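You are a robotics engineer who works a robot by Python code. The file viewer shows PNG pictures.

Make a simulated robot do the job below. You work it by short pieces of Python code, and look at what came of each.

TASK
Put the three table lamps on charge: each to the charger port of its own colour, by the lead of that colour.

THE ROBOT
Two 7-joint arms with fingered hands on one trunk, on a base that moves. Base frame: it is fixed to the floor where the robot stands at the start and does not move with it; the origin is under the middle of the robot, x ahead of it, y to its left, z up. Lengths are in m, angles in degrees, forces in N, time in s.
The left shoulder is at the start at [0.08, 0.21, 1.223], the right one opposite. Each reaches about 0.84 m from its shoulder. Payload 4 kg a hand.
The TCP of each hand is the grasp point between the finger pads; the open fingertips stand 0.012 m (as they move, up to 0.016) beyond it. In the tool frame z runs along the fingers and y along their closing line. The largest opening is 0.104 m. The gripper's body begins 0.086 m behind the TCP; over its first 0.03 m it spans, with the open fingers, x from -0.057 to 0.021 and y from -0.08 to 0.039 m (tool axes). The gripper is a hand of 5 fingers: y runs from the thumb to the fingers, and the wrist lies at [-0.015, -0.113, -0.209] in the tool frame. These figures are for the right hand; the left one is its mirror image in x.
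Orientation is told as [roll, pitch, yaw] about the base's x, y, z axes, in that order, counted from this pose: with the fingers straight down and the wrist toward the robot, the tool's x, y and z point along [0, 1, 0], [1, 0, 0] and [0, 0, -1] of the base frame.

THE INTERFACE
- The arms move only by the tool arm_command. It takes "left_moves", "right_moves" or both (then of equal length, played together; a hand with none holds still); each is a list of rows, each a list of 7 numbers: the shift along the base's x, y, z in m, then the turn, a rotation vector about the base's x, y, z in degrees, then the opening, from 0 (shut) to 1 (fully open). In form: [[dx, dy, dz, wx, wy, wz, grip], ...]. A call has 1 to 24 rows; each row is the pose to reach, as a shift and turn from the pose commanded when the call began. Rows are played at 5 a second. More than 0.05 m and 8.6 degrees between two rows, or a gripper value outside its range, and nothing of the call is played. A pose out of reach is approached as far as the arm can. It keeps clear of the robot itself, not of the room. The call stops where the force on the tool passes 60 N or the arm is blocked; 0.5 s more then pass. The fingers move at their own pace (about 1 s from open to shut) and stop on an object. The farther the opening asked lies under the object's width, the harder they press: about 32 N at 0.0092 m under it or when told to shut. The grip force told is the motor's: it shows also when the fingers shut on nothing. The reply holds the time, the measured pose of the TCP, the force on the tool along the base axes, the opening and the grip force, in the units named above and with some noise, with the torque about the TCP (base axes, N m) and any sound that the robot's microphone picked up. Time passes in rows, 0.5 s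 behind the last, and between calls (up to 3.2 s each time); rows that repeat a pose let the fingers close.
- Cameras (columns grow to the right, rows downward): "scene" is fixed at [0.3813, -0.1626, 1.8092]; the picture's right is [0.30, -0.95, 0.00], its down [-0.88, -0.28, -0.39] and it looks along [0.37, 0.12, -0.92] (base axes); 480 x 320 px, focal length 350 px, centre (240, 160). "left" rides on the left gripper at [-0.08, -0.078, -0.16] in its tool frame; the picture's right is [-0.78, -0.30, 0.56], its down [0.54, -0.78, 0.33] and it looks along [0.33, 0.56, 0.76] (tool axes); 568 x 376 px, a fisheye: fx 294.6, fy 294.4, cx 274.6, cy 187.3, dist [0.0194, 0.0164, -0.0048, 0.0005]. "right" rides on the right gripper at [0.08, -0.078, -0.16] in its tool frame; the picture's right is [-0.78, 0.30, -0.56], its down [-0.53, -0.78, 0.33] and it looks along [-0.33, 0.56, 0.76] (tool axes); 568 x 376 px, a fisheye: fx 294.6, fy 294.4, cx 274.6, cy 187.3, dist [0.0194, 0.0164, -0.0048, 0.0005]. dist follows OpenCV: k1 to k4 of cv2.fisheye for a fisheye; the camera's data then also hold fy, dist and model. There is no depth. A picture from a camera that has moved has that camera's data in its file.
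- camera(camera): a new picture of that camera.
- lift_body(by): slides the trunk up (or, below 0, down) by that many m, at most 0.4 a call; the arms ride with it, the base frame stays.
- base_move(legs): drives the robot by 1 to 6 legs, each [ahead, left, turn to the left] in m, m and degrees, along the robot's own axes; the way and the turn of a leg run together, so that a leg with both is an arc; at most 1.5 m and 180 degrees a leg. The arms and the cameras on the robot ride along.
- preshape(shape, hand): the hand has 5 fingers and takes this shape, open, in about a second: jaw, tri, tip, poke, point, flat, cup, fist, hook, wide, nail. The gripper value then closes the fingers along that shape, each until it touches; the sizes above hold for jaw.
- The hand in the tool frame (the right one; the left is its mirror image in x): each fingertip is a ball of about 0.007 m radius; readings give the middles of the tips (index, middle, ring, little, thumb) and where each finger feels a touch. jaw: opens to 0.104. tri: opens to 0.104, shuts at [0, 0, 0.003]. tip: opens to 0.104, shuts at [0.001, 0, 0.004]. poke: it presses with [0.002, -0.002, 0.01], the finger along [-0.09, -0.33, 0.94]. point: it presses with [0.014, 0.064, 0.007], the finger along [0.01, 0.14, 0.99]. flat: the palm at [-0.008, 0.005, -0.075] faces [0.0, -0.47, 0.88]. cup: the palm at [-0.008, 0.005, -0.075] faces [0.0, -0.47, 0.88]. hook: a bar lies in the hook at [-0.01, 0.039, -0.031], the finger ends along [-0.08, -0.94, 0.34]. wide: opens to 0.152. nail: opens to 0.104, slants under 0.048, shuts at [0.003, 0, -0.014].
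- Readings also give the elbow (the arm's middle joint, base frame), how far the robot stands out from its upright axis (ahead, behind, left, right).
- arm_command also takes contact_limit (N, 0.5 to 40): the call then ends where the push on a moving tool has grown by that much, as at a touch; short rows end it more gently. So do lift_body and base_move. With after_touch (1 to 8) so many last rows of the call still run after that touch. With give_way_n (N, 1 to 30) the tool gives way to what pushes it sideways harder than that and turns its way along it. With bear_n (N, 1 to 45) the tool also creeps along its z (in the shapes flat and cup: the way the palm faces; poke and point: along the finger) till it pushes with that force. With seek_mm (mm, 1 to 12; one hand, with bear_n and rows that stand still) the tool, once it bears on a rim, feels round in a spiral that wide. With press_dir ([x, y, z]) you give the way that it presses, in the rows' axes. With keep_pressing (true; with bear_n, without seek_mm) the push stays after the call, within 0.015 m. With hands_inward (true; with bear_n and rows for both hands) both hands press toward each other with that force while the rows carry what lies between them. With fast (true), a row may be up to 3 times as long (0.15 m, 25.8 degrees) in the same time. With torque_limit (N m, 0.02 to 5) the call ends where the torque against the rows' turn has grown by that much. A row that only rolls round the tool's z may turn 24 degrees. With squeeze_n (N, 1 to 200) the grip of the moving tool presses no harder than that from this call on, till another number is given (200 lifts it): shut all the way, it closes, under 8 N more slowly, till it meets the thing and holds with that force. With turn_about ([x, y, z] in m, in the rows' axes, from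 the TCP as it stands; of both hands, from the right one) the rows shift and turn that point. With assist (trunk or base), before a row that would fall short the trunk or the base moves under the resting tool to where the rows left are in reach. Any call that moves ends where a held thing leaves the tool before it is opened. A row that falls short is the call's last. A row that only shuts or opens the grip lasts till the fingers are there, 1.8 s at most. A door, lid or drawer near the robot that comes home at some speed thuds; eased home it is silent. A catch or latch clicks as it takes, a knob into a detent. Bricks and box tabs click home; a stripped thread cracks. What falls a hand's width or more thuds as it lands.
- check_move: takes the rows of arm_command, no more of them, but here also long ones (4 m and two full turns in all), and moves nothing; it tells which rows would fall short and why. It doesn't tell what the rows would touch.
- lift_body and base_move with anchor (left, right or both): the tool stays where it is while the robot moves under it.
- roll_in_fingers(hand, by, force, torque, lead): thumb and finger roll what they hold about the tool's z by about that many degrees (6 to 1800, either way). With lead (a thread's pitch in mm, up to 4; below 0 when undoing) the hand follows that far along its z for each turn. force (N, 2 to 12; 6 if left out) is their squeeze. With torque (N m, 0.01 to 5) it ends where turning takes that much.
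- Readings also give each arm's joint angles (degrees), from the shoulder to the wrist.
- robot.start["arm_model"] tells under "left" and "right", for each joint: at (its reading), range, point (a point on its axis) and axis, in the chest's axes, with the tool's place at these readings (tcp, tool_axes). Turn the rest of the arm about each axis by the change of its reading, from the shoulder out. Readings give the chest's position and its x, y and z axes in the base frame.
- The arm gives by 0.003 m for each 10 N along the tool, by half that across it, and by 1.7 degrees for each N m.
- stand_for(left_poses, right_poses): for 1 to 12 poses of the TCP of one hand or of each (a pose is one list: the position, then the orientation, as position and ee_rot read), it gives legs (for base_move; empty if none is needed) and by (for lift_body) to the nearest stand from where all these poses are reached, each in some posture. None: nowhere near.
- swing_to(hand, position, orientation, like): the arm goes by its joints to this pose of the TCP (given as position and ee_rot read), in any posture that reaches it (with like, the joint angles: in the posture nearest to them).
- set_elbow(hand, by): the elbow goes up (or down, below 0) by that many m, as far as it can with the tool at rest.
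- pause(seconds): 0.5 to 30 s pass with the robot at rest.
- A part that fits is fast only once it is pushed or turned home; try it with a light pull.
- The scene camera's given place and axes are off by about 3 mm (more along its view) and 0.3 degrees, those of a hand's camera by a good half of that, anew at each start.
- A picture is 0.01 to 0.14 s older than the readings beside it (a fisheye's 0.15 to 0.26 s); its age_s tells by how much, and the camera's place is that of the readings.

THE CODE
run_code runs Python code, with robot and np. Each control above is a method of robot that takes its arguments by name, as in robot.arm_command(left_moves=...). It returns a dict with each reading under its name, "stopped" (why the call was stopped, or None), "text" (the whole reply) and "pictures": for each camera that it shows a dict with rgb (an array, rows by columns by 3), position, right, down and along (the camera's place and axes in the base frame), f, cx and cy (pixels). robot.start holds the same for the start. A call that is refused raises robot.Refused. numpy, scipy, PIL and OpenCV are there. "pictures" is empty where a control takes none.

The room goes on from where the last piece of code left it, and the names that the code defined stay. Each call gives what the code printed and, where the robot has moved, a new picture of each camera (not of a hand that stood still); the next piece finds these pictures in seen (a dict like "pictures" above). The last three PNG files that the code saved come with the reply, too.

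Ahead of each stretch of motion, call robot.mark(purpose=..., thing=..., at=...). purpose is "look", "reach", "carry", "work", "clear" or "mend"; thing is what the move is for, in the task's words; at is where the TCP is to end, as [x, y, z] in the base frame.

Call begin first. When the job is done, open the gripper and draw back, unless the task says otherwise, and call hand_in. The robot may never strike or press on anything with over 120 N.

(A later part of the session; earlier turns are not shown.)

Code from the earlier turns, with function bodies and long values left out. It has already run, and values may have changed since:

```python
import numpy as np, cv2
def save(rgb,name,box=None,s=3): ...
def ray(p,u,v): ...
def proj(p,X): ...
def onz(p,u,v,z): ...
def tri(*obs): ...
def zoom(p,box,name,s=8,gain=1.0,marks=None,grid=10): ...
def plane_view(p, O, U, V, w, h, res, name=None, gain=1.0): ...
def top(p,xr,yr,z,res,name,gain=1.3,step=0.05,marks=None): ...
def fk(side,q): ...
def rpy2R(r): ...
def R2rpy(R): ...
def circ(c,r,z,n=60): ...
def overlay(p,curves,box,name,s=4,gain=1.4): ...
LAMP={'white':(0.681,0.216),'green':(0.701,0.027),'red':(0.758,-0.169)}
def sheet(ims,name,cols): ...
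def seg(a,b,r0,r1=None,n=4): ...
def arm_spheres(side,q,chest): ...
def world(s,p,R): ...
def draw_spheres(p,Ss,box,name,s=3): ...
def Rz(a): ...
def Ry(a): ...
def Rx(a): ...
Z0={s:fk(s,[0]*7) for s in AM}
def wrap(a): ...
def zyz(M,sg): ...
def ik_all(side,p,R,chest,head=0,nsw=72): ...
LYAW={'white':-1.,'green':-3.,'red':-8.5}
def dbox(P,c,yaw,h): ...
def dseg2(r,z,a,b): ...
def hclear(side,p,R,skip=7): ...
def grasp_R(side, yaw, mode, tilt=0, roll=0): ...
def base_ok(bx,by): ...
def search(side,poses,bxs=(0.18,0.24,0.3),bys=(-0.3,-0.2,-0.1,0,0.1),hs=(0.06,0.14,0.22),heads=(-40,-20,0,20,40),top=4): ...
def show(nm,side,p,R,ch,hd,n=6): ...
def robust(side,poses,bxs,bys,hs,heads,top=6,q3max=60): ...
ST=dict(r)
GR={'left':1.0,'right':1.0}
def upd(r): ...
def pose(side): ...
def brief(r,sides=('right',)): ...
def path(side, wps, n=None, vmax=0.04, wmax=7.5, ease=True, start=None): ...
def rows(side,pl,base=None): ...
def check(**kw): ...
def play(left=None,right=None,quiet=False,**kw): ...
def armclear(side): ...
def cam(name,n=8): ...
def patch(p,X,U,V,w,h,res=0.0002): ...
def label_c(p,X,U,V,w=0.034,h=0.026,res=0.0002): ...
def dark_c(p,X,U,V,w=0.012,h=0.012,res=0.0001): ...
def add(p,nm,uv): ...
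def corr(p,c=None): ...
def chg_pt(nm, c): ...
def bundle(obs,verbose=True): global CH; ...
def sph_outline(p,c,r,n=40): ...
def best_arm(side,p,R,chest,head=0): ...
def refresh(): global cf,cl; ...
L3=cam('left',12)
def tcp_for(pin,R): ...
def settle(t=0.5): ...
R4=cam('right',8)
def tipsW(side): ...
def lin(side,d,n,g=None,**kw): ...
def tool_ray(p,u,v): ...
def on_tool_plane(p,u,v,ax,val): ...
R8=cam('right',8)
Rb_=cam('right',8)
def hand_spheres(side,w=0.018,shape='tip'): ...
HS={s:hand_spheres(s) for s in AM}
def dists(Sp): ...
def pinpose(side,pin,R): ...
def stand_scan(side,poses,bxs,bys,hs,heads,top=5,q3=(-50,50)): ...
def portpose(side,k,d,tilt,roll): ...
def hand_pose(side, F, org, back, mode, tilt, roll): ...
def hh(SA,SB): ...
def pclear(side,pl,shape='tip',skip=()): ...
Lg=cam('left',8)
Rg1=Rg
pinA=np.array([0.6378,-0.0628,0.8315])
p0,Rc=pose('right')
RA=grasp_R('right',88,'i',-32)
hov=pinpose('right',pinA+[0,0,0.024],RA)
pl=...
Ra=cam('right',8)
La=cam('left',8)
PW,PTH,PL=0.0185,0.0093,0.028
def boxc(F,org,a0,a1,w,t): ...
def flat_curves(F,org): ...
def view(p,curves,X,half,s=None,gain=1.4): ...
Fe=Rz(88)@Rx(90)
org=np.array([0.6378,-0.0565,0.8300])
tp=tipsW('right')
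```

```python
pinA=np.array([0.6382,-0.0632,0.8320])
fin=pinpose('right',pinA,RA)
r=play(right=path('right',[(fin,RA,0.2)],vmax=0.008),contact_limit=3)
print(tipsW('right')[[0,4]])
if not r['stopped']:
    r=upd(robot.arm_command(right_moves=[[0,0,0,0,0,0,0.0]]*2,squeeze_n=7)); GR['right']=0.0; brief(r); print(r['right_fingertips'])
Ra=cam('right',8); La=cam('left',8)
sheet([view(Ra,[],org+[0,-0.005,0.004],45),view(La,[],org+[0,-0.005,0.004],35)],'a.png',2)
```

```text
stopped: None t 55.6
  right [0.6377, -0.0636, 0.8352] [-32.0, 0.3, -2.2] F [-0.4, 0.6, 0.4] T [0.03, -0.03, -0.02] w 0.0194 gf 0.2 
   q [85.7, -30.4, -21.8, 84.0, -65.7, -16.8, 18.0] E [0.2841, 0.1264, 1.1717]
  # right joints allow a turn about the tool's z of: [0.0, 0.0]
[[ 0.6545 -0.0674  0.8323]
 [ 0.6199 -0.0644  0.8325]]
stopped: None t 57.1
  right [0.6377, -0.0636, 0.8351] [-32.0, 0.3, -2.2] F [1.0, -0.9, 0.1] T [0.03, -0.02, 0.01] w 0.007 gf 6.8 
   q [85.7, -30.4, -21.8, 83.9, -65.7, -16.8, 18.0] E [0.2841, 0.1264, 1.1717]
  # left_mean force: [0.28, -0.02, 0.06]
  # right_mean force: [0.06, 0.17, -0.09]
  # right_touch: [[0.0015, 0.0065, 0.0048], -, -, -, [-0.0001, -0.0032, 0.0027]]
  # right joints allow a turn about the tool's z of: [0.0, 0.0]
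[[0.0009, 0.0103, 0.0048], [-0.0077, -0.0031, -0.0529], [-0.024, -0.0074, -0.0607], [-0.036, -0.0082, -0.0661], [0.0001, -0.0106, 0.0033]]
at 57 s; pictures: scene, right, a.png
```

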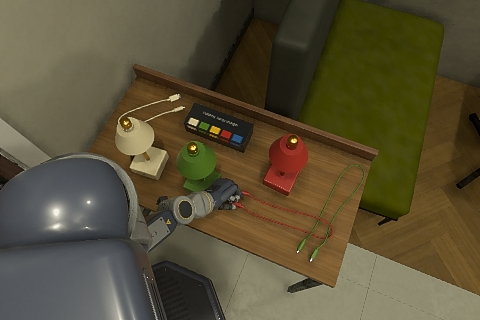

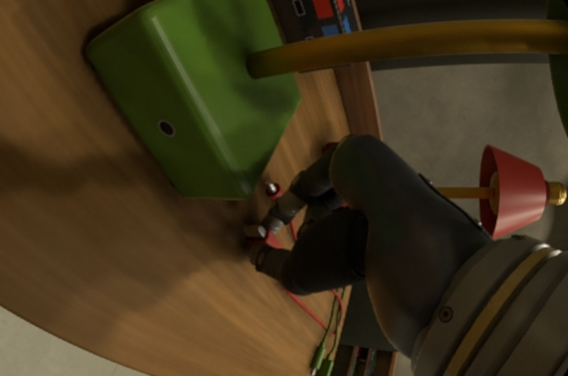

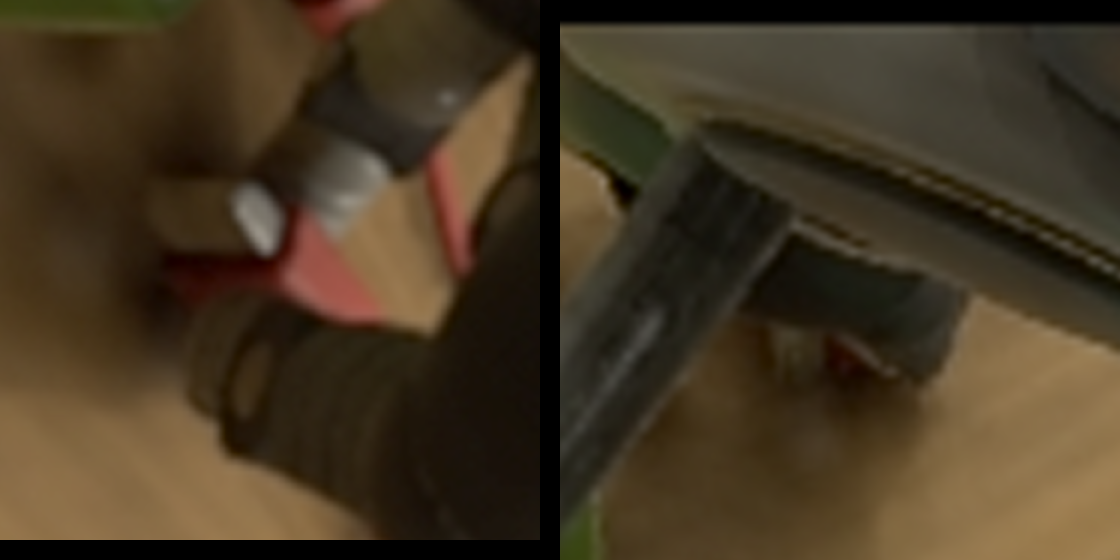

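```python
chest=np.array(ST['chest position']); hd=ST['robot x, y, heading'][2]
def cfg(org,psi,rho,pitch=0,backA=0.008,leanA=32,backB=0.0205,tiltB=-5,dB=0):
    F=Rz(psi)@Ry(pitch)@Rx(rho)
    return hand_pose('right',F,np.array(org),backA,'i',-leanA,0),hand_pose('left',F,np.array(org),backB,'i',tiltB,-90+dB),F
def arm_score(side,p,R,ch,hd,q3=70):
    r=best_arm(side,p,R,ch,hd)
    if r is None: return None
    Q,E,c,lim=r; m=(Q[:,5]<-15)&(np.abs(Q[:,2])<q3)&(Q[:,3]>20)&(Q[:,1]>-35)
    if m.sum()==0: return None
    s=np.where(m,np.minimum(lim,30)-0.05*np.abs(Q[:,2]),-99); i=s.argmax(); return s[i],Q[i],E[i],c[i],m.sum()
res=[]
for x in (0.50,0.54,0.58):
  for y in (-0.08,-0.02,0.04,0.1):
    for z in (0.90,0.95):
      for psi in (15,40,65,90):
        for rho in (15,30,45,60):
          for pitch in (0,-15):
            A,B,F=cfg([x,y,z],psi,rho,pitch)
            hc=min(min(v.min() for v in dists(world(HS['right'],*A)).values()),min(v.min() for v in dists(world(HS['left'],*B)).values()))
            if hc<0.025: continue
            a=arm_score('right',*A,chest,hd)
            if a is None: continue
            b=arm_score('left',*B,chest,hd)
            if b is None: continue
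            res.append((min(a[0],b[0]),x,y,z,psi,rho,pitch,hc,a,b))
res.sort(key=lambda r:-(min(r[0],22)-60*r[2]))
for r in res[:12]: print('%.0f'%r[0],r[1:7],'hc %.0f'%(r[7]*1000),r[8][1].round(),r[8][2].round(2),r[9][1].round(),r[9][2].round(2))
```

```text
29 (0.5, -0.08, 0.9, 15, 15, -15) hc 28 [ 54. -33.  -1. 109. -28. -76.  57.] [0.23 0.05 1.18] [-76.  19. -14.  53.  22. -34. 132.] [0.2  0.29 1.13]
27 (0.5, -0.08, 0.9, 65, 30, 0) hc 61 [ 42. -30.   0. 106. -28. -78.  11.] [0.24 0.02 1.17] [ -77.   40.  -53.   41.   16.  -53. -130.] [0.29 0.24 1.18]
22 (0.5, -0.08, 0.9, 65, 45, 0) hc 31 [ 74. -20. -16.  99. -30. -87. -11.] [0.3  0.07 1.15] [ -82.   50.  -46.   27.   33.  -61. -145.] [0.31 0.19 1.22]
28 (0.5, -0.08, 0.95, 15, 15, -15) hc 49 [ 50. -35.   1. 119. -26. -85.  55.] [0.22 0.04 1.19] [-75.  17. -14.  65.  18. -44. 136.] [0.19 0.3  1.13]
28 (0.5, -0.08, 0.95, 65, 30, 0) hc 78 [ 46. -31.  -1. 116. -28. -85.   5.] [0.24 0.03 1.17] [ -77.   37.  -42.   53.   10.  -64. -135.] [0.28 0.24 1.17]
22 (0.5, -0.08, 0.95, 65, 30, -15) hc 98 [ 69. -33.   1. 120.  -9. -76. -20.] [0.25 0.1  1.18] [ -81.   50.  -66.   39.   21.  -69. -124.] [0.31 0.2  1.22]
25 (0.54, -0.08, 0.9, 15, 30, -15) hc 27 [ 73. -19.  -5. 104. -16. -85.  32.] [0.31 0.07 1.15] [-81.  31.  -8.  43.   7. -49. 144.] [0.24 0.24 1.16]
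27 (0.54, -0.08, 0.9, 65, 15, 0) hc 49 [ 29. -32.   1. 105. -37. -72.  32.] [ 0.23 -0.02  1.18] [ -77.   37.  -52.   37.   -5.  -39. -118.] [0.28 0.24 1.17]
28 (0.54, -0.08, 0.95, 65, 15, 0) hc 61 [ 32. -33.   0. 115. -36. -78.  25.] [ 0.23 -0.02  1.18] [ -75.   33.  -43.   51.   -7.  -48. -128.] [0.27 0.26 1.16]
28 (0.54, -0.08, 0.95, 65, 30, 0) hc 41 [ 72. -24. -19. 112. -35. -84.  -5.] [0.28 0.08 1.15] [ -76.   42.  -41.   45.   14.  -60. -140.] [0.29 0.23 1.19]
28 (0.58, -0.08, 0.95, 65, 15, 0) hc 33 [ 33. -24.   1. 111. -35. -81.  21.] [ 0.27 -0.01  1.16] [ -75.   38.  -41.   42.   -2.  -44. -132.] [0.28 0.24 1.18]
25 (0.58, -0.08, 0.95, 65, 15, -15) hc 54 [ 51. -29.   2. 117. -17. -67.   5.] [0.25 0.04 1.17] [ -79.   49.  -68.   31.    7.  -51. -120.] [0.32 0.21 1.22]
at 57 s; pictures: none, as the robot has not moved
```

```python
def armS(S,E,W): return np.array(seg(S,E,0.048,0.048,7)+seg(E,W,0.045,0.036,8))
def shoulder(side,ch,hd): return ch+Rz(hd)@Z0[side][2][1]
def wrist(side,p,R): return p+R@[-0.015 if side=='right' else 0.015,-0.1135,-0.2093]
def hsearch(ch,hd,xs,ys,zs,psis,rhos,pitches,top=8,cf_=cfg,key=None):
  res=[]
  for x in xs:
   for y in ys:
    for z in zs:
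      for psi in psis:
        for rho in rhos:
          for pitch in pitches:
            A,B,F=cf_([x,y,z],psi,rho,pitch)
            SA,SB=world(HS['right'],*A),world(HS['left'],*B)
            hc=min(v.min() for v in dists(np.r_[SA,SB]).values())
            if hc<0.025: continue
            a=arm_score('right',*A,ch,hd)
            if a is None: continue
            b=arm_score('left',*B,ch,hd)
            if b is None or b[1][6]<-20: continue
            aa=armS(shoulder('right',ch,hd),a[2],wrist('right',*A)); bb=armS(shoulder('left',ch,hd),b[2],wrist('left',*B))
            mc=min(hh(aa,bb)[0],hh(aa,SB)[0],hh(SA,bb)[0])
            res.append((min(a[0],b[0],25)+min(mc,0.06)*300+min(hc,0.05)*200+min(a[3],b[3],0.05)*200,x,y,z,psi,rho,pitch,hc,mc,a,b))
  res.sort(key=lambda r:-r[0])
  for r in res[:top]: print('%.0f'%r[0],r[1:7],'hc %.0f mc %.0f'%(r[7]*1000,r[8]*1000),r[9][1].round(),r[9][2].round(2),r[9][4],r[10][1].round(),r[10][2].round(2),r[10][4])
for b in ((0.25,-0.18,-5),(0.21,-0.22,-20)):
    ch=np.array([b[0]+0.002,b[1],1.423]); print(b)
    hsearch(ch,b[2],(0.50,0.54,0.58),(-0.26,-0.2,-0.14),(0.90,0.95),(-20,-5,10,25),(30,45,60),(0,-15),top=6)
    stand_scan('left',[portpose('left','red',d,-5,-5) for d in (0.02,0.04)],(b[0],),(b[1],),(0.2,),(b[2],))
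```

```text
(0.25, -0.18, -5)
63 (0.5, -0.26, 0.9, -20, 60, -15) hc 54 mc 61 [-14. -17.   2.  97.  21. -82.  87.] [ 0.2  -0.41  1.14] 20 [-55.  -4. -11.  91. -14. -85. 140.] [0.33 0.06 1.13] 12
63 (0.5, -0.2, 0.9, -20, 45, -15) hc 60 mc 61 [ 58. -33. -60.  94. -23. -86.  87.] [ 0.22 -0.25  1.18] 14 [-42. -22.  -2. 102.   1. -66. 115.] [0.26 0.12 1.15] 16
63 (0.5, -0.2, 0.9, -20, 60, 0) hc 53 mc 61 [-69.  -9.  42.  86.  36. -88. 103.] [ 0.27 -0.44  1.13] 17 [ 47. -33. -64.  94. -37. -84.  91.] [ 0.21 -0.08  1.18] 12
63 (0.5, -0.2, 0.9, -20, 60, -15) hc 55 mc 61 [-23. -14.  -4.  95.  19. -78. 101.] [ 0.22 -0.42  1.14] 18 [-68. -15.   5.  99. -12. -82. 138.] [0.32 0.11 1.14] 14
63 (0.5, -0.2, 0.9, -5, 60, -15) hc 54 mc 61 [-27.  -9.   0.  91.  20. -85.  87.] [ 0.25 -0.42  1.13] 17 [ -7. -18. -43.  97. -25. -82. 140.] [0.25 0.06 1.14] 12
63 (0.5, -0.2, 0.95, -20, 60, -15) hc 105 mc 61 [-43. -15.  12. 105.  22. -85. 109.] [ 0.23 -0.45  1.14] 18 [ -1. -23. -44. 108. -27. -85. 116.] [0.22 0.05 1.15] 13
  c 18 base 0.25 -0.18 h 0.20 hd -5 [(21, 32, [-7, 36, 1, 30, -33, -77, 105]), (17, 30, [-8, 31, 2, 38, -33, -79, 104])]
(0.21, -0.22, -20)
63 (0.5, -0.26, 0.9, -20, 60, 0) hc 52 mc 61 [ 18.  21. -68.  68.  50. -85. 104.] [ 0.28 -0.52  1.14] 12 [ 57. -33. -59.  97. -35. -84.  91.] [ 0.21 -0.14  1.18] 14
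63 (0.5, -0.26, 0.9, -20, 60, -15) hc 54 mc 61 [-37.   3.   4.  81.  20. -84.  94.] [ 0.21 -0.44  1.12] 3 [-43. -18.  -3. 101. -14. -81. 136.] [0.31 0.05 1.14] 16
63 (0.5, -0.26, 0.9, -5, 60, -15) hc 54 mc 61 [ 12.  13. -56.  75.  31. -85.  88.] [ 0.25 -0.49  1.13] 9 [ -1. -19. -35.  99. -24. -82. 142.] [0.25 0.   1.15] 14
63 (0.5, -0.26, 0.9, 10, 60, -15) hc 54 mc 61 [ 10.  24. -66.  69.  41. -85.  80.] [ 0.3  -0.51  1.15] 13 [ 36. -32. -55.  96. -40. -76. 142.] [ 0.19 -0.08  1.18] 10
63 (0.5, -0.2, 0.9, -20, 45, 0) hc 62 mc 61 [ -8.  33. -68.  60.  55. -85. 129.] [ 0.36 -0.49  1.17] 17 [-16. -22.   6. 104.  11. -85.  97.] [0.25 0.03 1.15] 17
63 (0.5, -0.2, 0.9, -20, 45, -15) hc 60 mc 61 [ -6.  22. -64.  73.  31. -85. 134.] [ 0.31 -0.48  1.14] 12 [-12. -33.   0. 107.   6. -62.  95.] [0.2  0.05 1.18] 8
  c 30 base 0.21 -0.22 h 0.20 hd -20 [(32, 32, [17, 31, 0, 37, -33, -75, 97]), (30, 30, [17, 26, 1, 44, -33, -76, 95])]
at 57 s; pictures: none, as the robot has not moved
```

```python
p0,Rc=pose('right')
A1=cfg([0.545,-0.19,0.925],45,15,0)[0]
plR=path('right',[(p0+[-0.002,-0.004,0.02],Rc,0),(p0+[-0.03,-0.05,0.06],grasp_R('right',80,'i',-28),0),(A1[0],A1[1],0)],vmax=0.03,wmax=6)
plL=path('left',[([0.46,0.16,1.0],rpy2R([0,0,25]),0.5)],n=len(plR))
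pclear('right',plR);pclear('left',plL); check(left=plL,right=plR)
for t in (0,0.33,0.66,1):
    ch=np.array([0.212,0.122+t*(-0.22-0.122),1.423]);h=40-60*t
    a=arm_score('right',*A1,ch,h); b=arm_score('left',*plL[-1][:2],ch,h)
    print(t,a and (a[1].round(),a[2].round(2)),b and (b[1].round(),b[2].round(2)))
```

```text
right 11 21:table 23:green 34:green 45:green 38:green 35:green 33:green 34:green 37:green 40:green 44:green
left 11 47:white 50:white 55:white 62:white 70:white 80:white 90:white 100:white 109:white 116:white 123:white
left hand would fall short: row 9, 10, 11 (row 9: the arm would meet the other arm; short by 0.006 m and 1.0 degrees; the last pose is in reach with the trunk moved by -0.2 m; with assist the robot looks for a place from which the rows are in reach)
left fingertips at the last pose, as now bent (base frame): [[0.515, 0.179, 0.997], [0.509, 0.195, 0.996], [0.502, 0.211, 1.0], [0.493, 0.223, 1.019], [0.406, 0.135, 0.998]]
right fingertips at the last pose, as now bent (base frame): [[0.546, -0.202, 0.921], [0.563, -0.186, 0.976], [0.556, -0.193, 0.992], [0.553, -0.199, 1.003], [0.533, -0.189, 0.928]]
0 (array([ 69., -19.,   0., 103., -33., -69.,   9.]), array([0.31, 0.07, 1.15])) (array([-72.,   6., -13.,  97., -33., -89.,  66.]), array([0.15, 0.33, 1.12]))
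0.33 (array([ 74., -23., -52.,  98., -54., -84.,  33.]), array([ 0.27, -0.07,  1.15])) (array([-57., -19.,  -0., 117., -33., -81.,  63.]), array([0.12, 0.3 , 1.15]))
0.66 (array([-83.,  25.,  65.,  73., -55., -99.,  52.]), array([ 0.29, -0.19,  1.15])) None
1 (array([-73.,  51.,  34.,  22., -53., -95.,  74.]), array([ 0.34, -0.26,  1.22])) (array([ 69., -24.,  30., 118.,  41., -73., -53.]), array([ 0.27, -0.16,  1.16]))
at 57 s; pictures: scene
```

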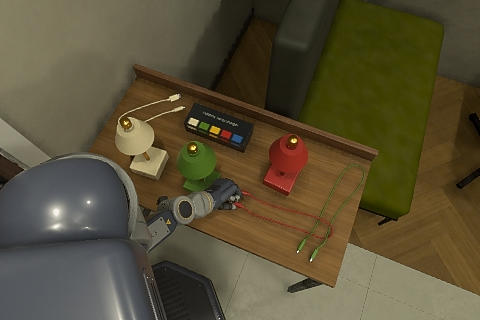

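```python
HO=dict(org=[0.535,-0.215,0.925],psi=-10,rho=48,pitch=-10)
A2,B2,F2=cfg(**HO)
mid=cfg([0.55,-0.17,0.915],40,25,-5)[0]
plR=path('right',[(p0+[-0.002,-0.004,0.02],Rc,0),(p0+[-0.035,-0.045,0.055],grasp_R('right',78,'i',-28,5),0),(mid[0],mid[1],0),(A2[0],A2[1],0)],vmax=0.03,wmax=7)
bw=np.array([0.21,0.124,0]); Lp=bw+Rz(40)@[0.27,0.20,1.05]
plL=path('left',[(Lp,rpy2R([0,0,40+35]),0.5)],n=len(plR))
pclear('right',plR);pclear('left',plL); check(left=plL,right=plR)
for t in (0,0.33,0.66,1):
    ch=np.array([0.212,0.122+t*(-0.22-0.122),1.423]);h=40-60*t
    a=arm_score('right',*A2,ch,h); lp=np.array([ch[0],ch[1],0])+Rz(h)@[0.27,0.20,1.05]; lR=rpy2R([0,0,h+35])
    SL=world(HS['left'],lp,lR)
    print(t,a and (a[1].round(),a[2].round(2)),lp,'L-R %.0f'%(1000*hh(SL,np.r_[world(HS['right'],*A2),armS(shoulder('right',ch,h),a[2],wrist('right',*A2))])[0]),'env %.0f'%(1000*min(v.min() for v in dists(SL).values())))
```

```text
right 19 21:table 21:green 30:green 37:green 31:green 26:green 23:green 25:green 33:green 47:green 73:green 65:red 51:red 45:red 46:red 52:red 61:red 71:red 81:red
left 19 55:white 68:white 82:white 97:wall 89:wall 83:wall 83:wall 78:wall 72:wall 74:wall 83:wall 95:wall 111:wall 127:wall 142:wall 156:wall 167:wall 164:wall 162:wall
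every row is in reach
left fingertips at the last pose, as now bent (base frame): [[0.309, 0.505, 1.047], [0.293, 0.51, 1.046], [0.277, 0.516, 1.05], [0.261, 0.517, 1.069], [0.273, 0.394, 1.048]]
right fingertips at the last pose, as now bent (base frame): [[0.528, -0.22, 0.915], [0.536, -0.252, 0.964], [0.524, -0.259, 0.975], [0.514, -0.265, 0.982], [0.527, -0.207, 0.931]]
0 (array([ 53.,  21.,  64.,  78., -30., -99.,   1.]), array([0.51, 0.  , 1.14])) [0.2903 0.4488 1.05  ] L-R 293 env 161
0.33 (array([-49., -33.,  65.,  95.,  39., -95.,  80.]), array([ 0.28, -0.31,  1.18])) [0.3963 0.2901 1.05  ] L-R 310 env 142
0.66 (array([  39.,    2.,  -44.,   89.,   12., -104.,   85.]), array([ 0.28, -0.32,  1.12])) [0.4806 0.0982 1.05  ] L-R 232 env 132
1 (array([ -6.,  34., -65.,  66.,  46., -87., 119.]), array([ 0.36, -0.5 ,  1.17])) [ 0.5341 -0.1244  1.05  ] L-R 71 env 142
at 57 s; pictures: scene
```

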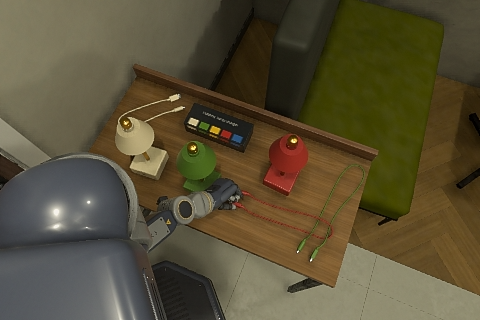

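```python
robot.mark(purpose='carry',thing='red lead, charger plug',at=list(A2[0]))
r=upd(robot.preshape(shape='tip',hand='left')); GR['left']=1.0
r=play(left=plL,right=plR,squeeze_n=12); r=settle(); print(r['right_fingertips'],r['right_width'])
Ra=cam('right',8); Sa=cam('scene',6)
sheet([view(Ra,flat_curves(F2@Rx(90),np.array(HO['org'])),pose('right')[0],50),top(corr(Sa),(0.45,0.9),(-0.45,0.1),0.826,0.0008,None)],'a.png',2)
```

```text
stopped: None t 63.2
  left [0.2922, 0.4295, 1.0476] [0.5, -0.7, 71.6] F [9.1, -43.7, -5.9] T [1.27, 0.4, -1.15] w 0.0478 gf 0.1 
   q [-13.5, -37.1, -14.8, 133.6, -39.8, -76.4, 57.1] E [-0.042, 0.2489, 1.1938]
  right [0.5291, -0.2171, 0.9235] [-17.4, 46.9, -89.2] F [-0.1, 0.1, -0.1] T [0.02, -0.04, 0.01] w 0.0058 gf 12.2 
   q [90.0, 11.1, 12.2, 80.3, -11.0, -104.4, 14.6] E [0.4341, -0.0133, 1.125]
  # left_touch: [[-0.0021, 0.0475, -0.0355], -, -, -, -]
  # right_touch: [[0.003, 0.0061, 0.004], -, -, -, [0.0034, -0.0041, 0.0031]]
  # left joints allow a turn about the tool's z of: [170.0, -40.0]
  # right joints allow a turn about the tool's z of: [90.0, -90.0]
  # heard: thud
[[0.003, 0.0101, 0.0044], [-0.0076, -0.0022, -0.0586], [-0.0257, -0.0056, -0.0655], [-0.0372, -0.0057, -0.0712], [0.0031, -0.009, 0.0034]] 0.0058
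at 65 s; pictures: scene, right, left, a.png
```

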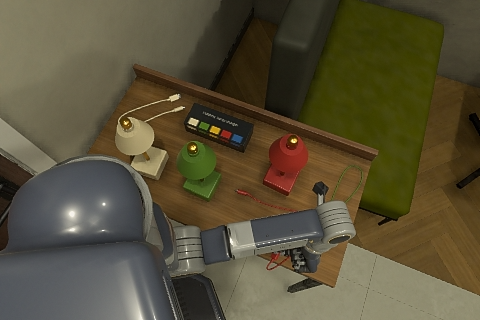

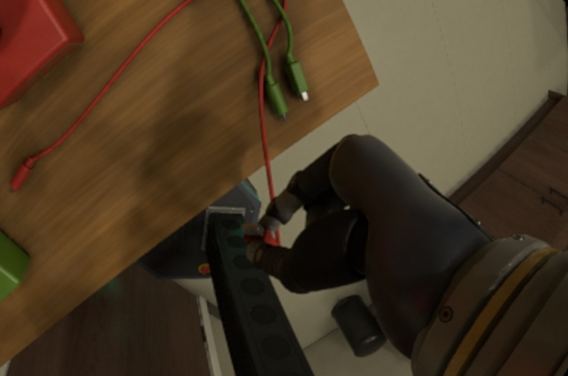

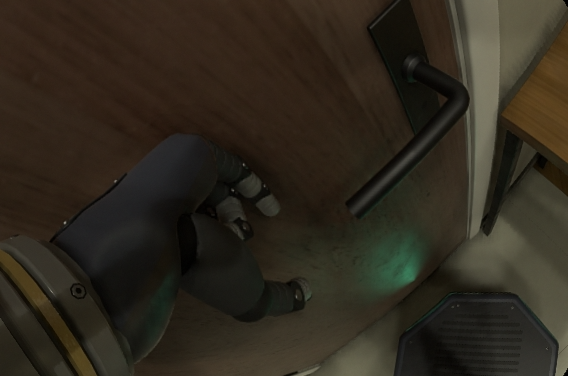

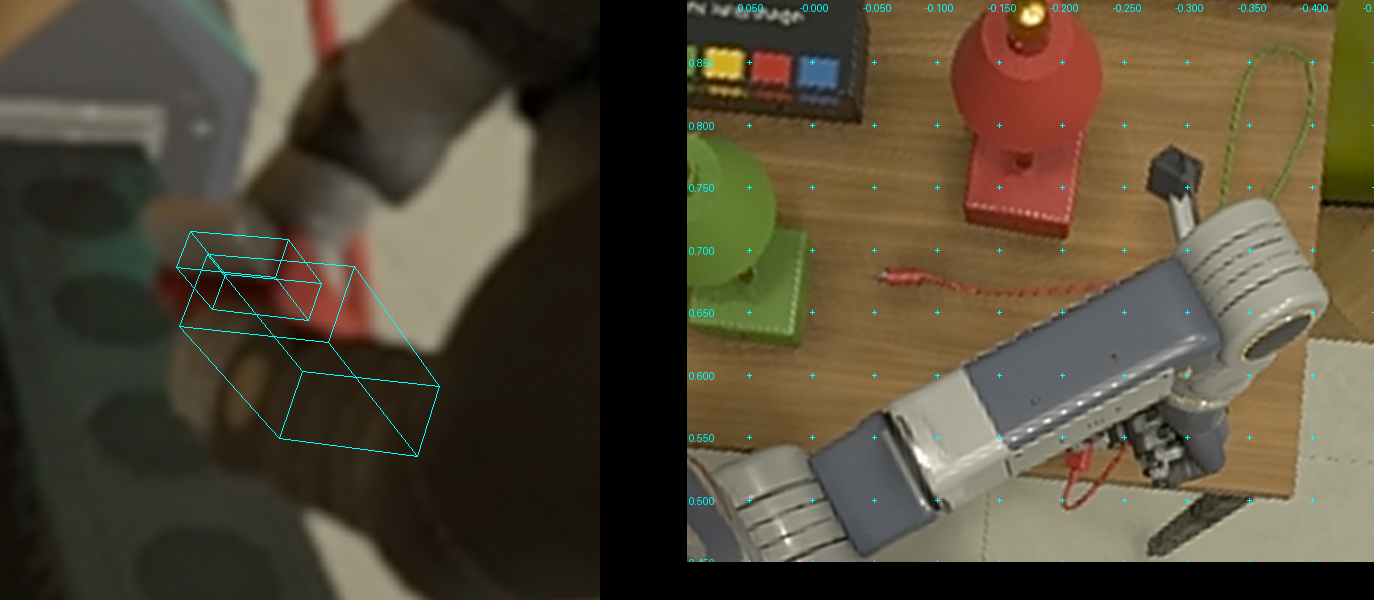

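```python
Ld0=cam('left',4)
robot.mark(purpose='mend',thing='left hand off the door',at=[0.30,0.375,1.06])
r=upd(robot.arm_command(left_moves=[[0.002,-0.025,0.002,0,0,0,0.5],[0.008,-0.055,0.008,0,0,0,0.5],[0.012,-0.075,0.012,0,0,0,0.5]])); r=settle(); brief(r,('left','right')); print(r['stands out'],r['robot x, y, heading'])
Ld1=cam('left',4)
zoom(Ld0,(284,0,568,376),'a.png',3,1.5,grid=20); zoom(Ld1,(284,0,568,376),'b.png',3,1.5,grid=20)
```

```text
stopped: None t 66.9
  left [0.2993, 0.3772, 1.0611] [-0.3, -0.1, 74.8] F [0.0, -0.5, 0.5] T [0.01, 0.0, -0.02] w 0.0547 gf 0.1 
   q [-15.4, -33.6, -34.7, 133.1, -54.5, -92.1, 70.3] E [-0.0331, 0.2672, 1.1801]
  right [0.5287, -0.212, 0.9235] [-17.5, 46.8, -89.3] F [0.0, 0.2, -0.2] T [0.03, 0.02, 0.0] w 0.0051 gf 12.0 
   q [90.2, 11.9, 12.3, 79.2, -11.2, -104.3, 14.4] E [0.4387, -0.0165, 1.1231]
  # left_mean force: [-0.21, -0.16, -0.08]
  # right_mean force: [0.24, -0.54, 0.17]
  # right_touch: [[0.0032, 0.0065, 0.0042], -, -, -, [0.0023, -0.0041, 0.0025]]
[0.285, 0.27, 0.343, 0.596] [0.2099, 0.1244, 40.1]
at 67 s; pictures: scene, right, left, a.png, b.png
```

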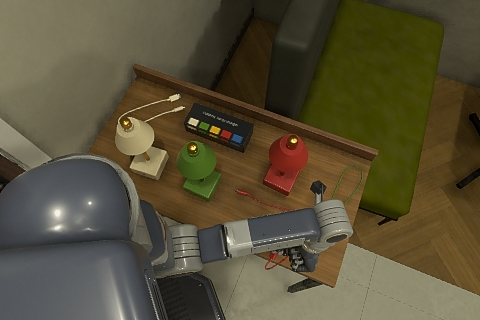

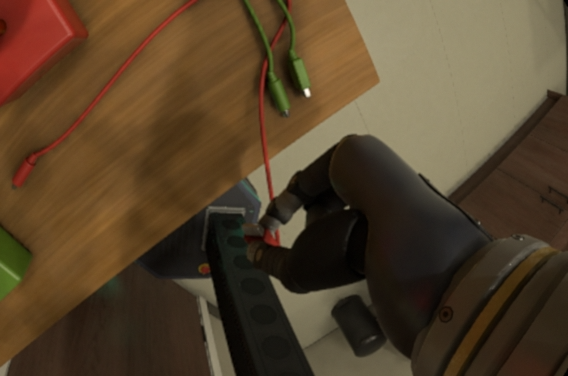

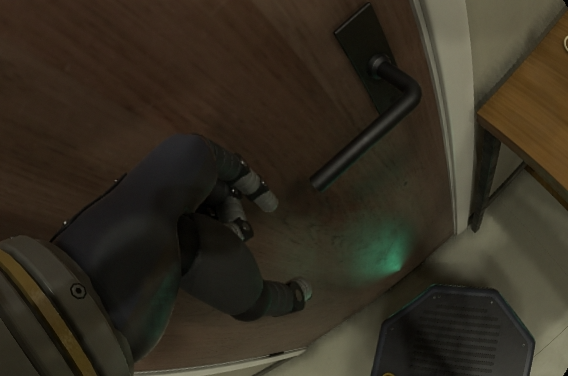

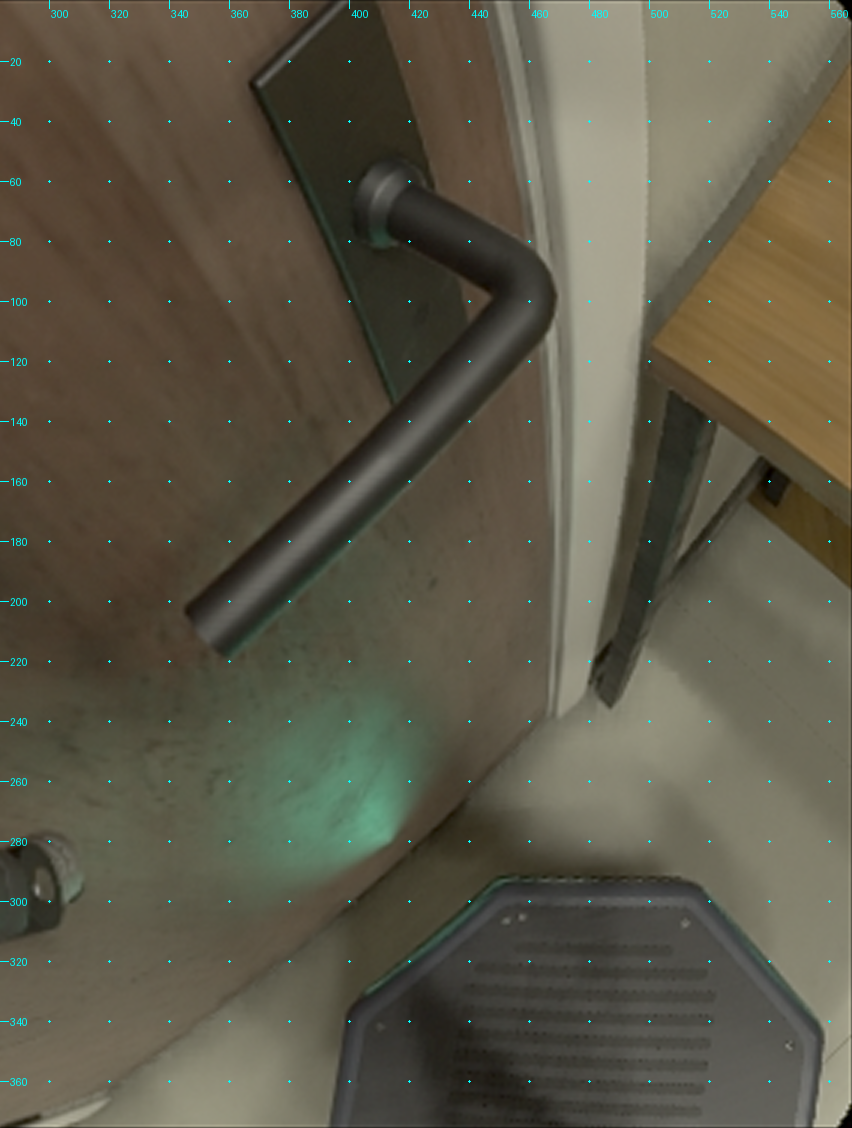

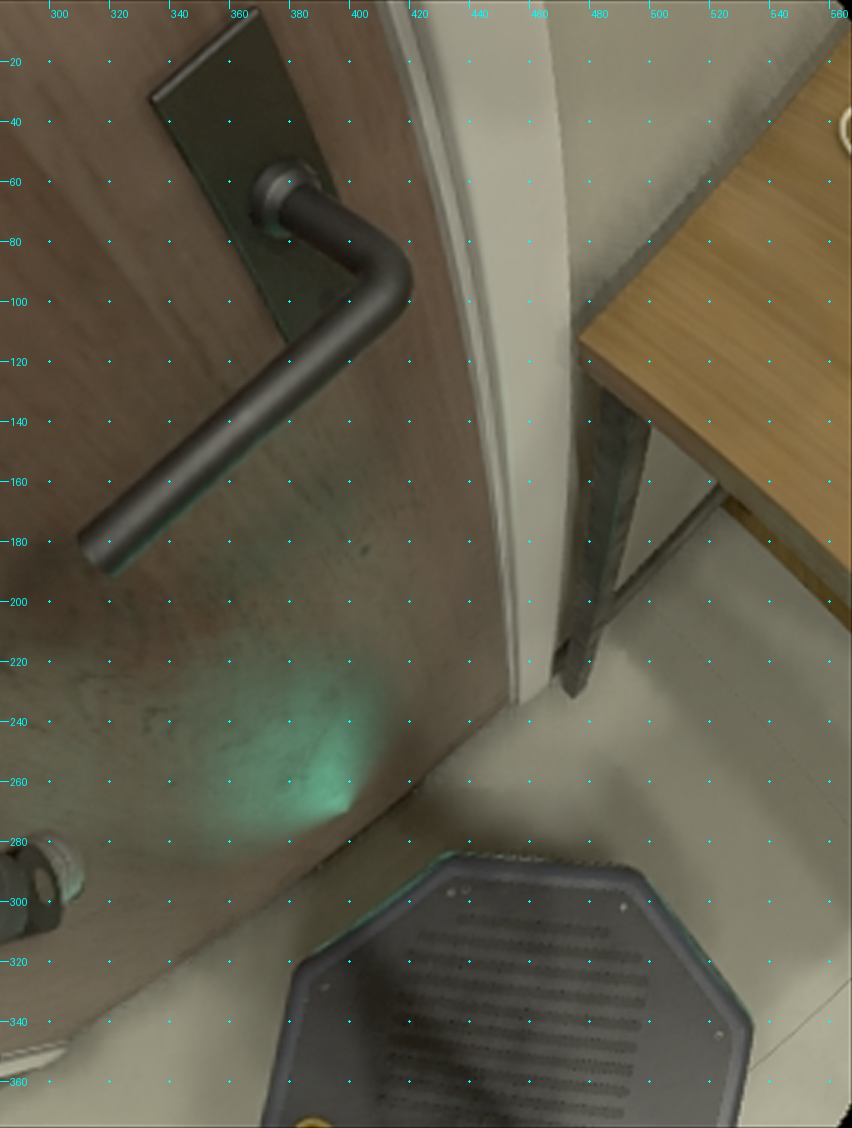

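```python
h1=tri((corr(Ld0),352,211),(corr(Ld1),315.5,185)); h2=tri((corr(Ld0),459,95),(corr(Ld1),412,92)); h3=tri((corr(Ld0),368,27),(corr(Ld1),334,32)); print(h1,h2,h3)
print(onz(corr(Ld1),455,235,0),onz(corr(Ld1),300,350,0))
_dists=dists
def dists(Sp):
    D=_dists(Sp); P=Sp[...,:3]; r=Sp[...,3]
    D['wall']=dbox(P,np.array([0.5,0.445+0.1,1.0]),-4.4,np.array([2,0.1,1.5]))-r
    D['handle']=dbox(P,(h1[0]+h2[0])/2+[0,0.03,0],-4.4,np.array([0.075,0.042,0.015]))-r
    return D
def drive_sim(leg,n=10):
    b=np.array(ST['robot x, y, heading'],float); o=[b.copy()]
    for i in range(100):
        b[:2]+=Rz(b[2]+leg[2]/200)[:2,:2]@np.array(leg[:2])/100; b[2]+=leg[2]/100
        if (i+1)%(100//n)==0: o.append(b.copy())
    return o
def leg_to(x,y,h):
    b=ST['robot x, y, heading']; th=h-b[2]; d=Rz(-(b[2]+th/2))[:2,:2]@np.array([x-b[0],y-b[1]]); s=np.sinc(np.radians(th)/2/np.pi)
    return [float(d[0]/s),float(d[1]/s),float(th)]
def body_spheres(side):
    ch=np.array(ST['chest position']); H=np.array(ST['chest axes']).T
    S=arm_spheres(side,ST[side+'_joint angles'],np.zeros(3)); S[:,:3]=S[:,:3]@H.T+ch; S[:,3]-=0.004
    return np.r_[S,world(hand_spheres(side,max(ST[side+'_width'],0.012)),*pose(side))]
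def ride(S,b):
    b0=np.array(ST['robot x, y, heading']); S=S.copy(); S[:,:3]=(S[:,:3]-[b0[0],b0[1],0])@Rz(b[2]-b0[2]).T+[b[0],b[1],0]; return S
leg=leg_to(0.21,-0.22,-20); print(leg)
SL=body_spheres('left')
for b in drive_sim(leg):
    D=dists(ride(SL,b)); print(b.round(2),{k:int(v.min()*1000) for k,v in D.items() if v.min()<0.12},'to right hand %.0f'%(1000*hh(ride(SL,b),world(HS['right'],*pose('right')))[0]))
```

```text
(array([0.3376, 0.4231, 1.0085]), [0.3, 0.3]) (array([0.4495, 0.4076, 1.0219]), [0.7, 0.7]) (array([0.4389, 0.4626, 1.0769]), [0.2, 0.2])
[0.5227 0.4486 0.    ] [-0.3004  0.5229  0.    ]
[-0.06284362654027606, -0.35519432390537775, -60.1]
[ 0.21  0.12 40.1 ] {'wall': 29, 'handle': 21} to right hand 540
[ 0.23  0.09 34.09] {'wall': 70, 'handle': 41} to right hand 484
[ 0.24  0.06 28.08] {'wall': 115, 'handle': 78} to right hand 428
[ 0.25  0.02 22.07] {} to right hand 371
[ 0.25 -0.01 16.06] {} to right hand 315
[ 0.26 -0.05 10.05] {} to right hand 260
[ 0.25 -0.08  4.04] {} to right hand 209
[ 0.25 -0.12 -1.97] {'green': 106} to right hand 163
[ 0.24 -0.15 -7.98] {} to right hand 128
[  0.23  -0.19 -13.99] {} to right hand 112
[  0.21  -0.22 -20.  ] {} to right hand 68
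at 67 s; pictures: none, as the robot has not moved
```

```python
robot.mark(purpose='carry',thing='red lead, charger plug',at=list(A2[0]))
r=upd(robot.base_move(legs=[leg],anchor='right')); brief(r,('left','right')); print(r['robot x, y, heading'],r['chest position'],r['stands out'])
```

```text
stopped: None t 73.6
  left [0.4863, 0.0156, 1.0616] [-0.3, 0.0, 32.9] F [0.0, -0.5, 0.9] T [-0.02, -0.02, 0.02] w 0.0547 gf 0.1 
   q [-15.4, -33.6, -34.7, 133.0, -54.5, -92.0, 70.3] E [0.164, 0.1525, 1.1787]
  right [0.5242, -0.2195, 0.926] [-17.1, 46.4, -90.4] F [-0.2, 0.5, -0.5] T [-0.01, 0.02, 0.04] w 0.0056 gf 11.8 
   q [50.0, -10.1, -51.8, 96.3, 0.4, -103.5, 79.8] E [0.2686, -0.288, 1.1275]
  # right_touch: [[0.0014, 0.0053, 0.0043], -, -, -, [0.0022, -0.0056, 0.003]]
  # cut short: leg 1
[0.2512, -0.1177, -1.5] [0.2495, -0.1164, 1.4223] [0.37, 0.27, 0.344, 0.301]
at 74 s; pictures: scene, right, left
```

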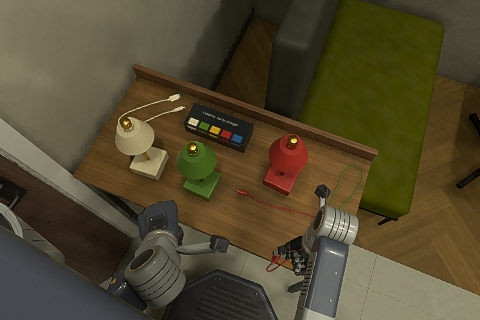

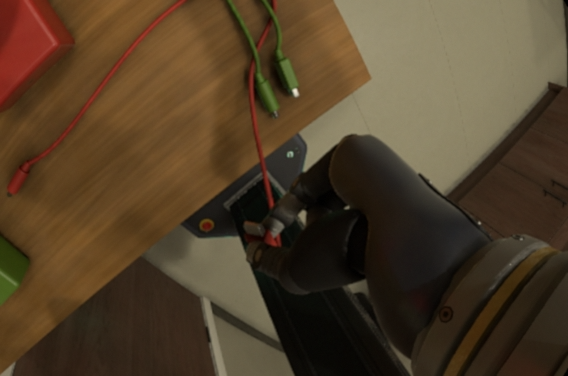

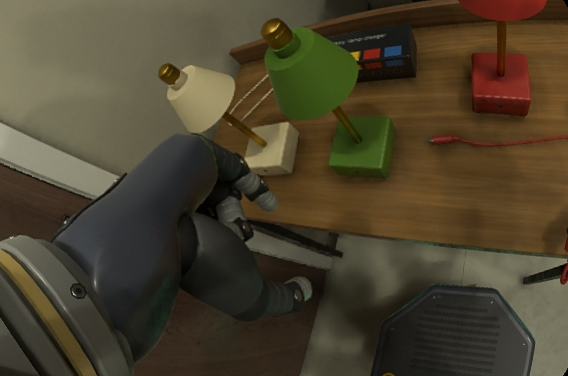

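```python
print(r['text'][-300:])
pA,RAm=pose('right')
Fp=RAm@grasp_R('right',0,'i',-32).T     # plug frame as picked (a,left,up)
orgp=pA+RAm@np.array([0.002,0.0005,0.0037])+Fp[:,0]*0.008
print(orgp,Fp)
Bf=hand_pose('left',Fp,orgp,0.0205,'i',-5,-90)
Bpre=(Bf[0]-Bf[1][:,2]*0.045,Bf[1])
ch=np.array(ST['chest position']);hd=ST['robot x, y, heading'][2]
print(R2rpy(Bf[1]),arm_score('left',*Bf,ch,hd))
pL,RL=pose('left')
plL=path('left',[(Bpre[0]-Bf[1][:,2]*0.04+[0,0.01,0],Bf[1],0.35),(Bpre[0],Bpre[1],0.28)],vmax=0.03,wmax=7)
pclear('left',plL); check(left=plL+[(Bf[0],Bf[1],0.28)])
SR=body_spheres('right'); print([int(1000*hh(SR,world(hand_spheres('left',0.104*g),p,R))[0]) for p,R,g in plL+[(Bf[0],Bf[1],0.28)]])
```

```text
686, -0.288, 1.1275]
trunk travel left (down, up): [-0.797, 0.043]
robot x, y, heading: [0.2512, -0.1177, -1.5]
stands out: [0.37, 0.27, 0.344, 0.301]
chest position: [0.2495, -0.1164, 1.4223]
chest axes: [[0.9996, -0.0278, -0.0005], [0.0278, 0.9996, -0.0001], [0.0006, 0.0001, 1.0]]
cut short: leg 1
[ 0.5328 -0.2184  0.9242] [[ 0.9651  0.0048 -0.262 ]
 [-0.193   0.6896 -0.698 ]
 [ 0.1773  0.7242  0.6664]]
[-8.759  41.7923 69.4254] (np.float64(29.724637377597478), array([-60.8607,   1.0848,   5.5073,  90.5234,  -0.5112, -83.2579,
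       131.8499]), array([0.3237, 0.1034, 1.1221]), np.float64(0.2099999710791741), np.int64(1))
left 12 101:green 97:green 93:green 91:green 90:green 92:green 98:green 107:green 112:green 121:green 122:table 111:table
every row is in reach
left fingertips at the last pose, as now bent (base frame): [[0.521, -0.193, 0.898], [0.508, -0.181, 0.959], [0.492, -0.175, 0.966], [0.482, -0.168, 0.97], [0.504, -0.239, 0.944]]
[143, 136, 129, 122, 115, 109, 96, 73, 54, 38, 24, 12, 7]
at 74 s; pictures: scene
```

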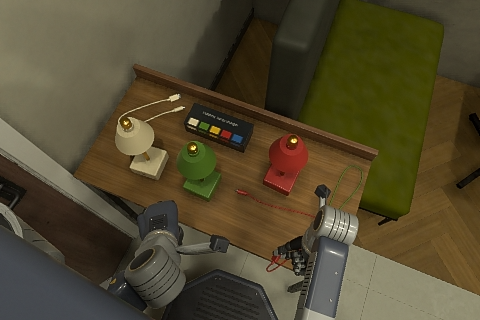

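```python
robot.mark(purpose='reach',thing='red lead, charger plug (regrip by its narrow sides)',at=list(Bf[0]))
r=play(left=plL); r=settle(); brief(r,('right',))
Ra=cam('right',12); La=cam('left',12); Sa=cam('scene',6)
Fe=Fp@Rx(90)
sheet([view(p,flat_curves(Fe,orgp),orgp-Fp[:,0]*0.01,h,gain=1.8) for p,h in ((Ra,40),(La,40))]+[view(p,[],orgp-Fp[:,0]*0.01,h,gain=1.8) for p,h in ((Ra,40),(La,40))],'a.png',2)
```

```text
stopped: None t 77.3
  left [0.5159, -0.1849, 0.9573] [-8.7, 41.5, 69.6] F [-0.3, -0.9, 0.0] T [0.02, -0.01, -0.01] w 0.0266 gf 0.0 
   q [9.7, -4.4, -58.7, 100.3, -3.6, -89.9, 125.0] E [0.2998, 0.1034, 1.1247]
  # right_touch: [[0.0013, 0.0047, 0.0027], -, -, -, [-0.0002, -0.0055, 0.0032]]
  # left joints allow a turn about the tool's z of: [120.0, -60.0]
stopped: None t 77.8
  right [0.5245, -0.2207, 0.9264] [-17.2, 46.5, -90.5] F [0.0, 0.1, -0.2] T [0.0, -0.02, -0.02] w 0.006 gf 12.0 
   q [50.0, -10.1, -51.8, 96.3, 0.4, -103.5, 79.8] E [0.2686, -0.288, 1.1275]
  # left_mean force: [0.15, 0.35, 0.04]
  # right_mean force: [-0.26, 0.29, -0.05]
  # right_touch: [[0.0009, 0.0049, 0.0033], -, -, -, [-0.0004, -0.005, 0.0027]]
at 78 s; pictures: scene, left, a.png
```

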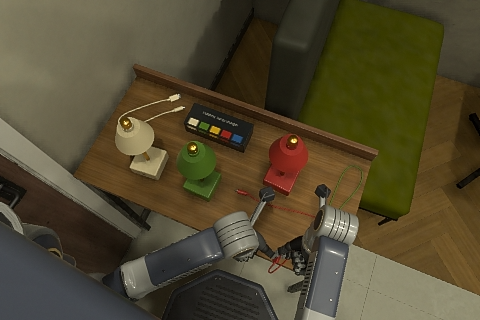

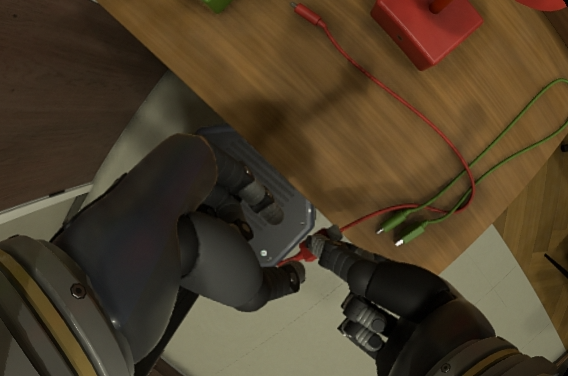

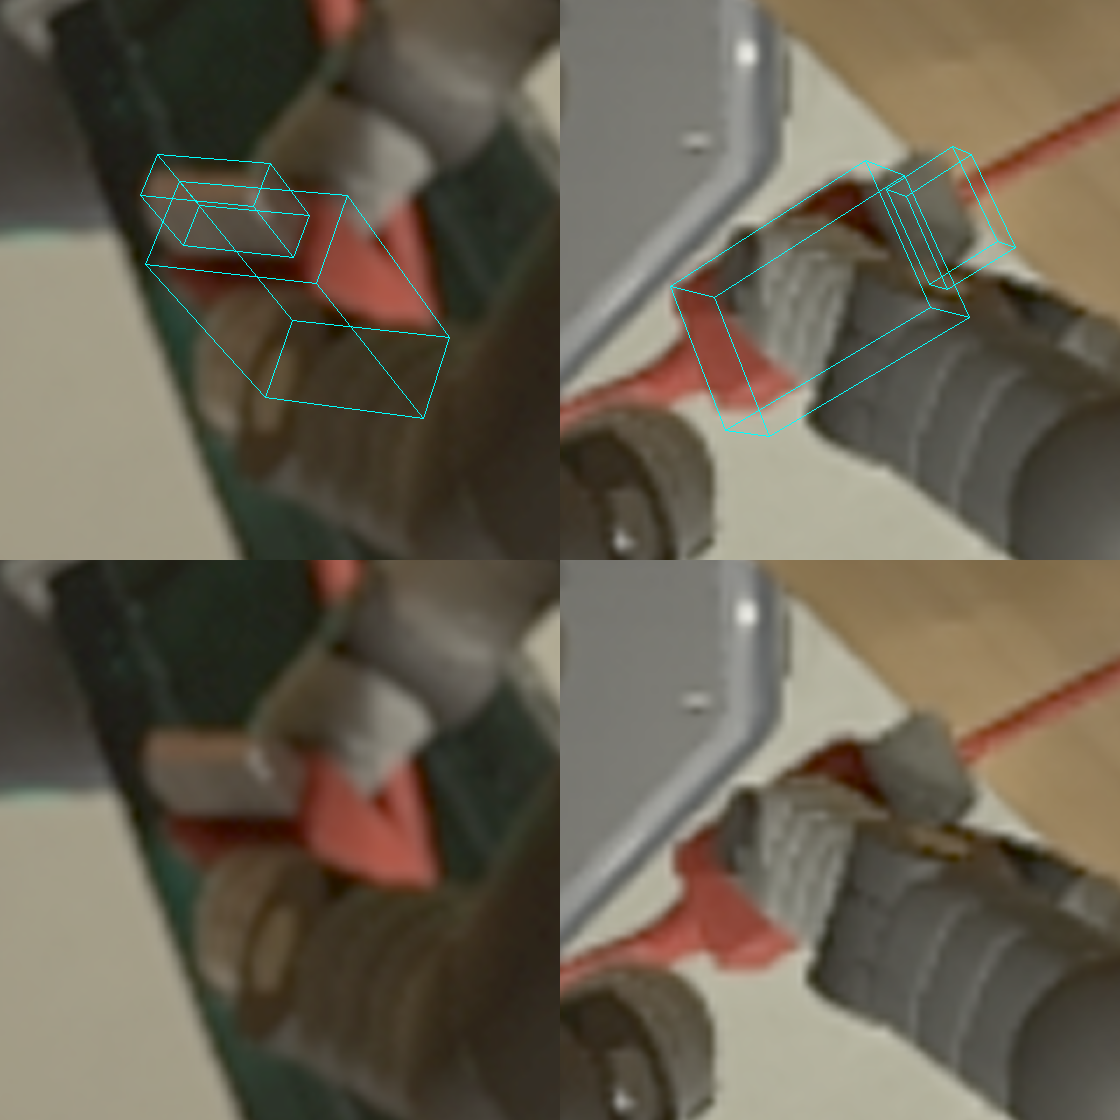

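```python
from scipy.spatial import ConvexHull
from scipy.optimize import minimize
def redness(rgb):
    c=rgb.astype(float); return (c[...,0]-1.55*c[...,1])/(c[...,0]+c[...,1]+20)
def hull_cov(uv,xx,yy,soft):
    h=ConvexHull(uv); d=(h.equations[:,0,None,None]*xx+h.equations[:,1,None,None]*yy+h.equations[:,2,None,None]).max(0)
    return 1/(1+np.exp(np.clip(d/soft,-30,30)))
def rbox(W,T,L,r=0.001):
    o=[]
    for sa in (0,1):
      for sl in (-1,1):
        for su in (-1,1):
            c=np.array([-L*sa,sl*W/2,su*T/2]); s=np.array([1 if sa else -1,-sl,-su])*r*0.75
            for k in range(3):
                m=np.ones(3);m[k]=0; o.append(c+s*m)
    return np.array(o)
def cyl(a0,a1,r,n=12):
    t=np.linspace(0,2*np.pi,n,endpoint=False); return np.array([[a,r*np.cos(x),r*np.sin(x)] for a in (a0,a1) for x in t])
ims=[]
Fe0=Rz(88)@Rx(90)
for p in (R4,L3,Rg1,R8):
    X=np.array([0.638,-0.07,0.83]); u,v=proj(corr(p),X)[0]; u=int(u);v=int(v); h=30
    ims.append(zoom(p,(u-h,v-h,u+h,v+h),None,10,1.5,grid=10))
sheet(ims,'a.png',2)
sheet([zoom(Ra,(235,212,295,272),None,13,2.0,grid=5),zoom(La,(290,218,350,278),None,13,2.0,grid=5)],'b.png',2)
```

```text
at 78 s; pictures: a.png, b.png
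```

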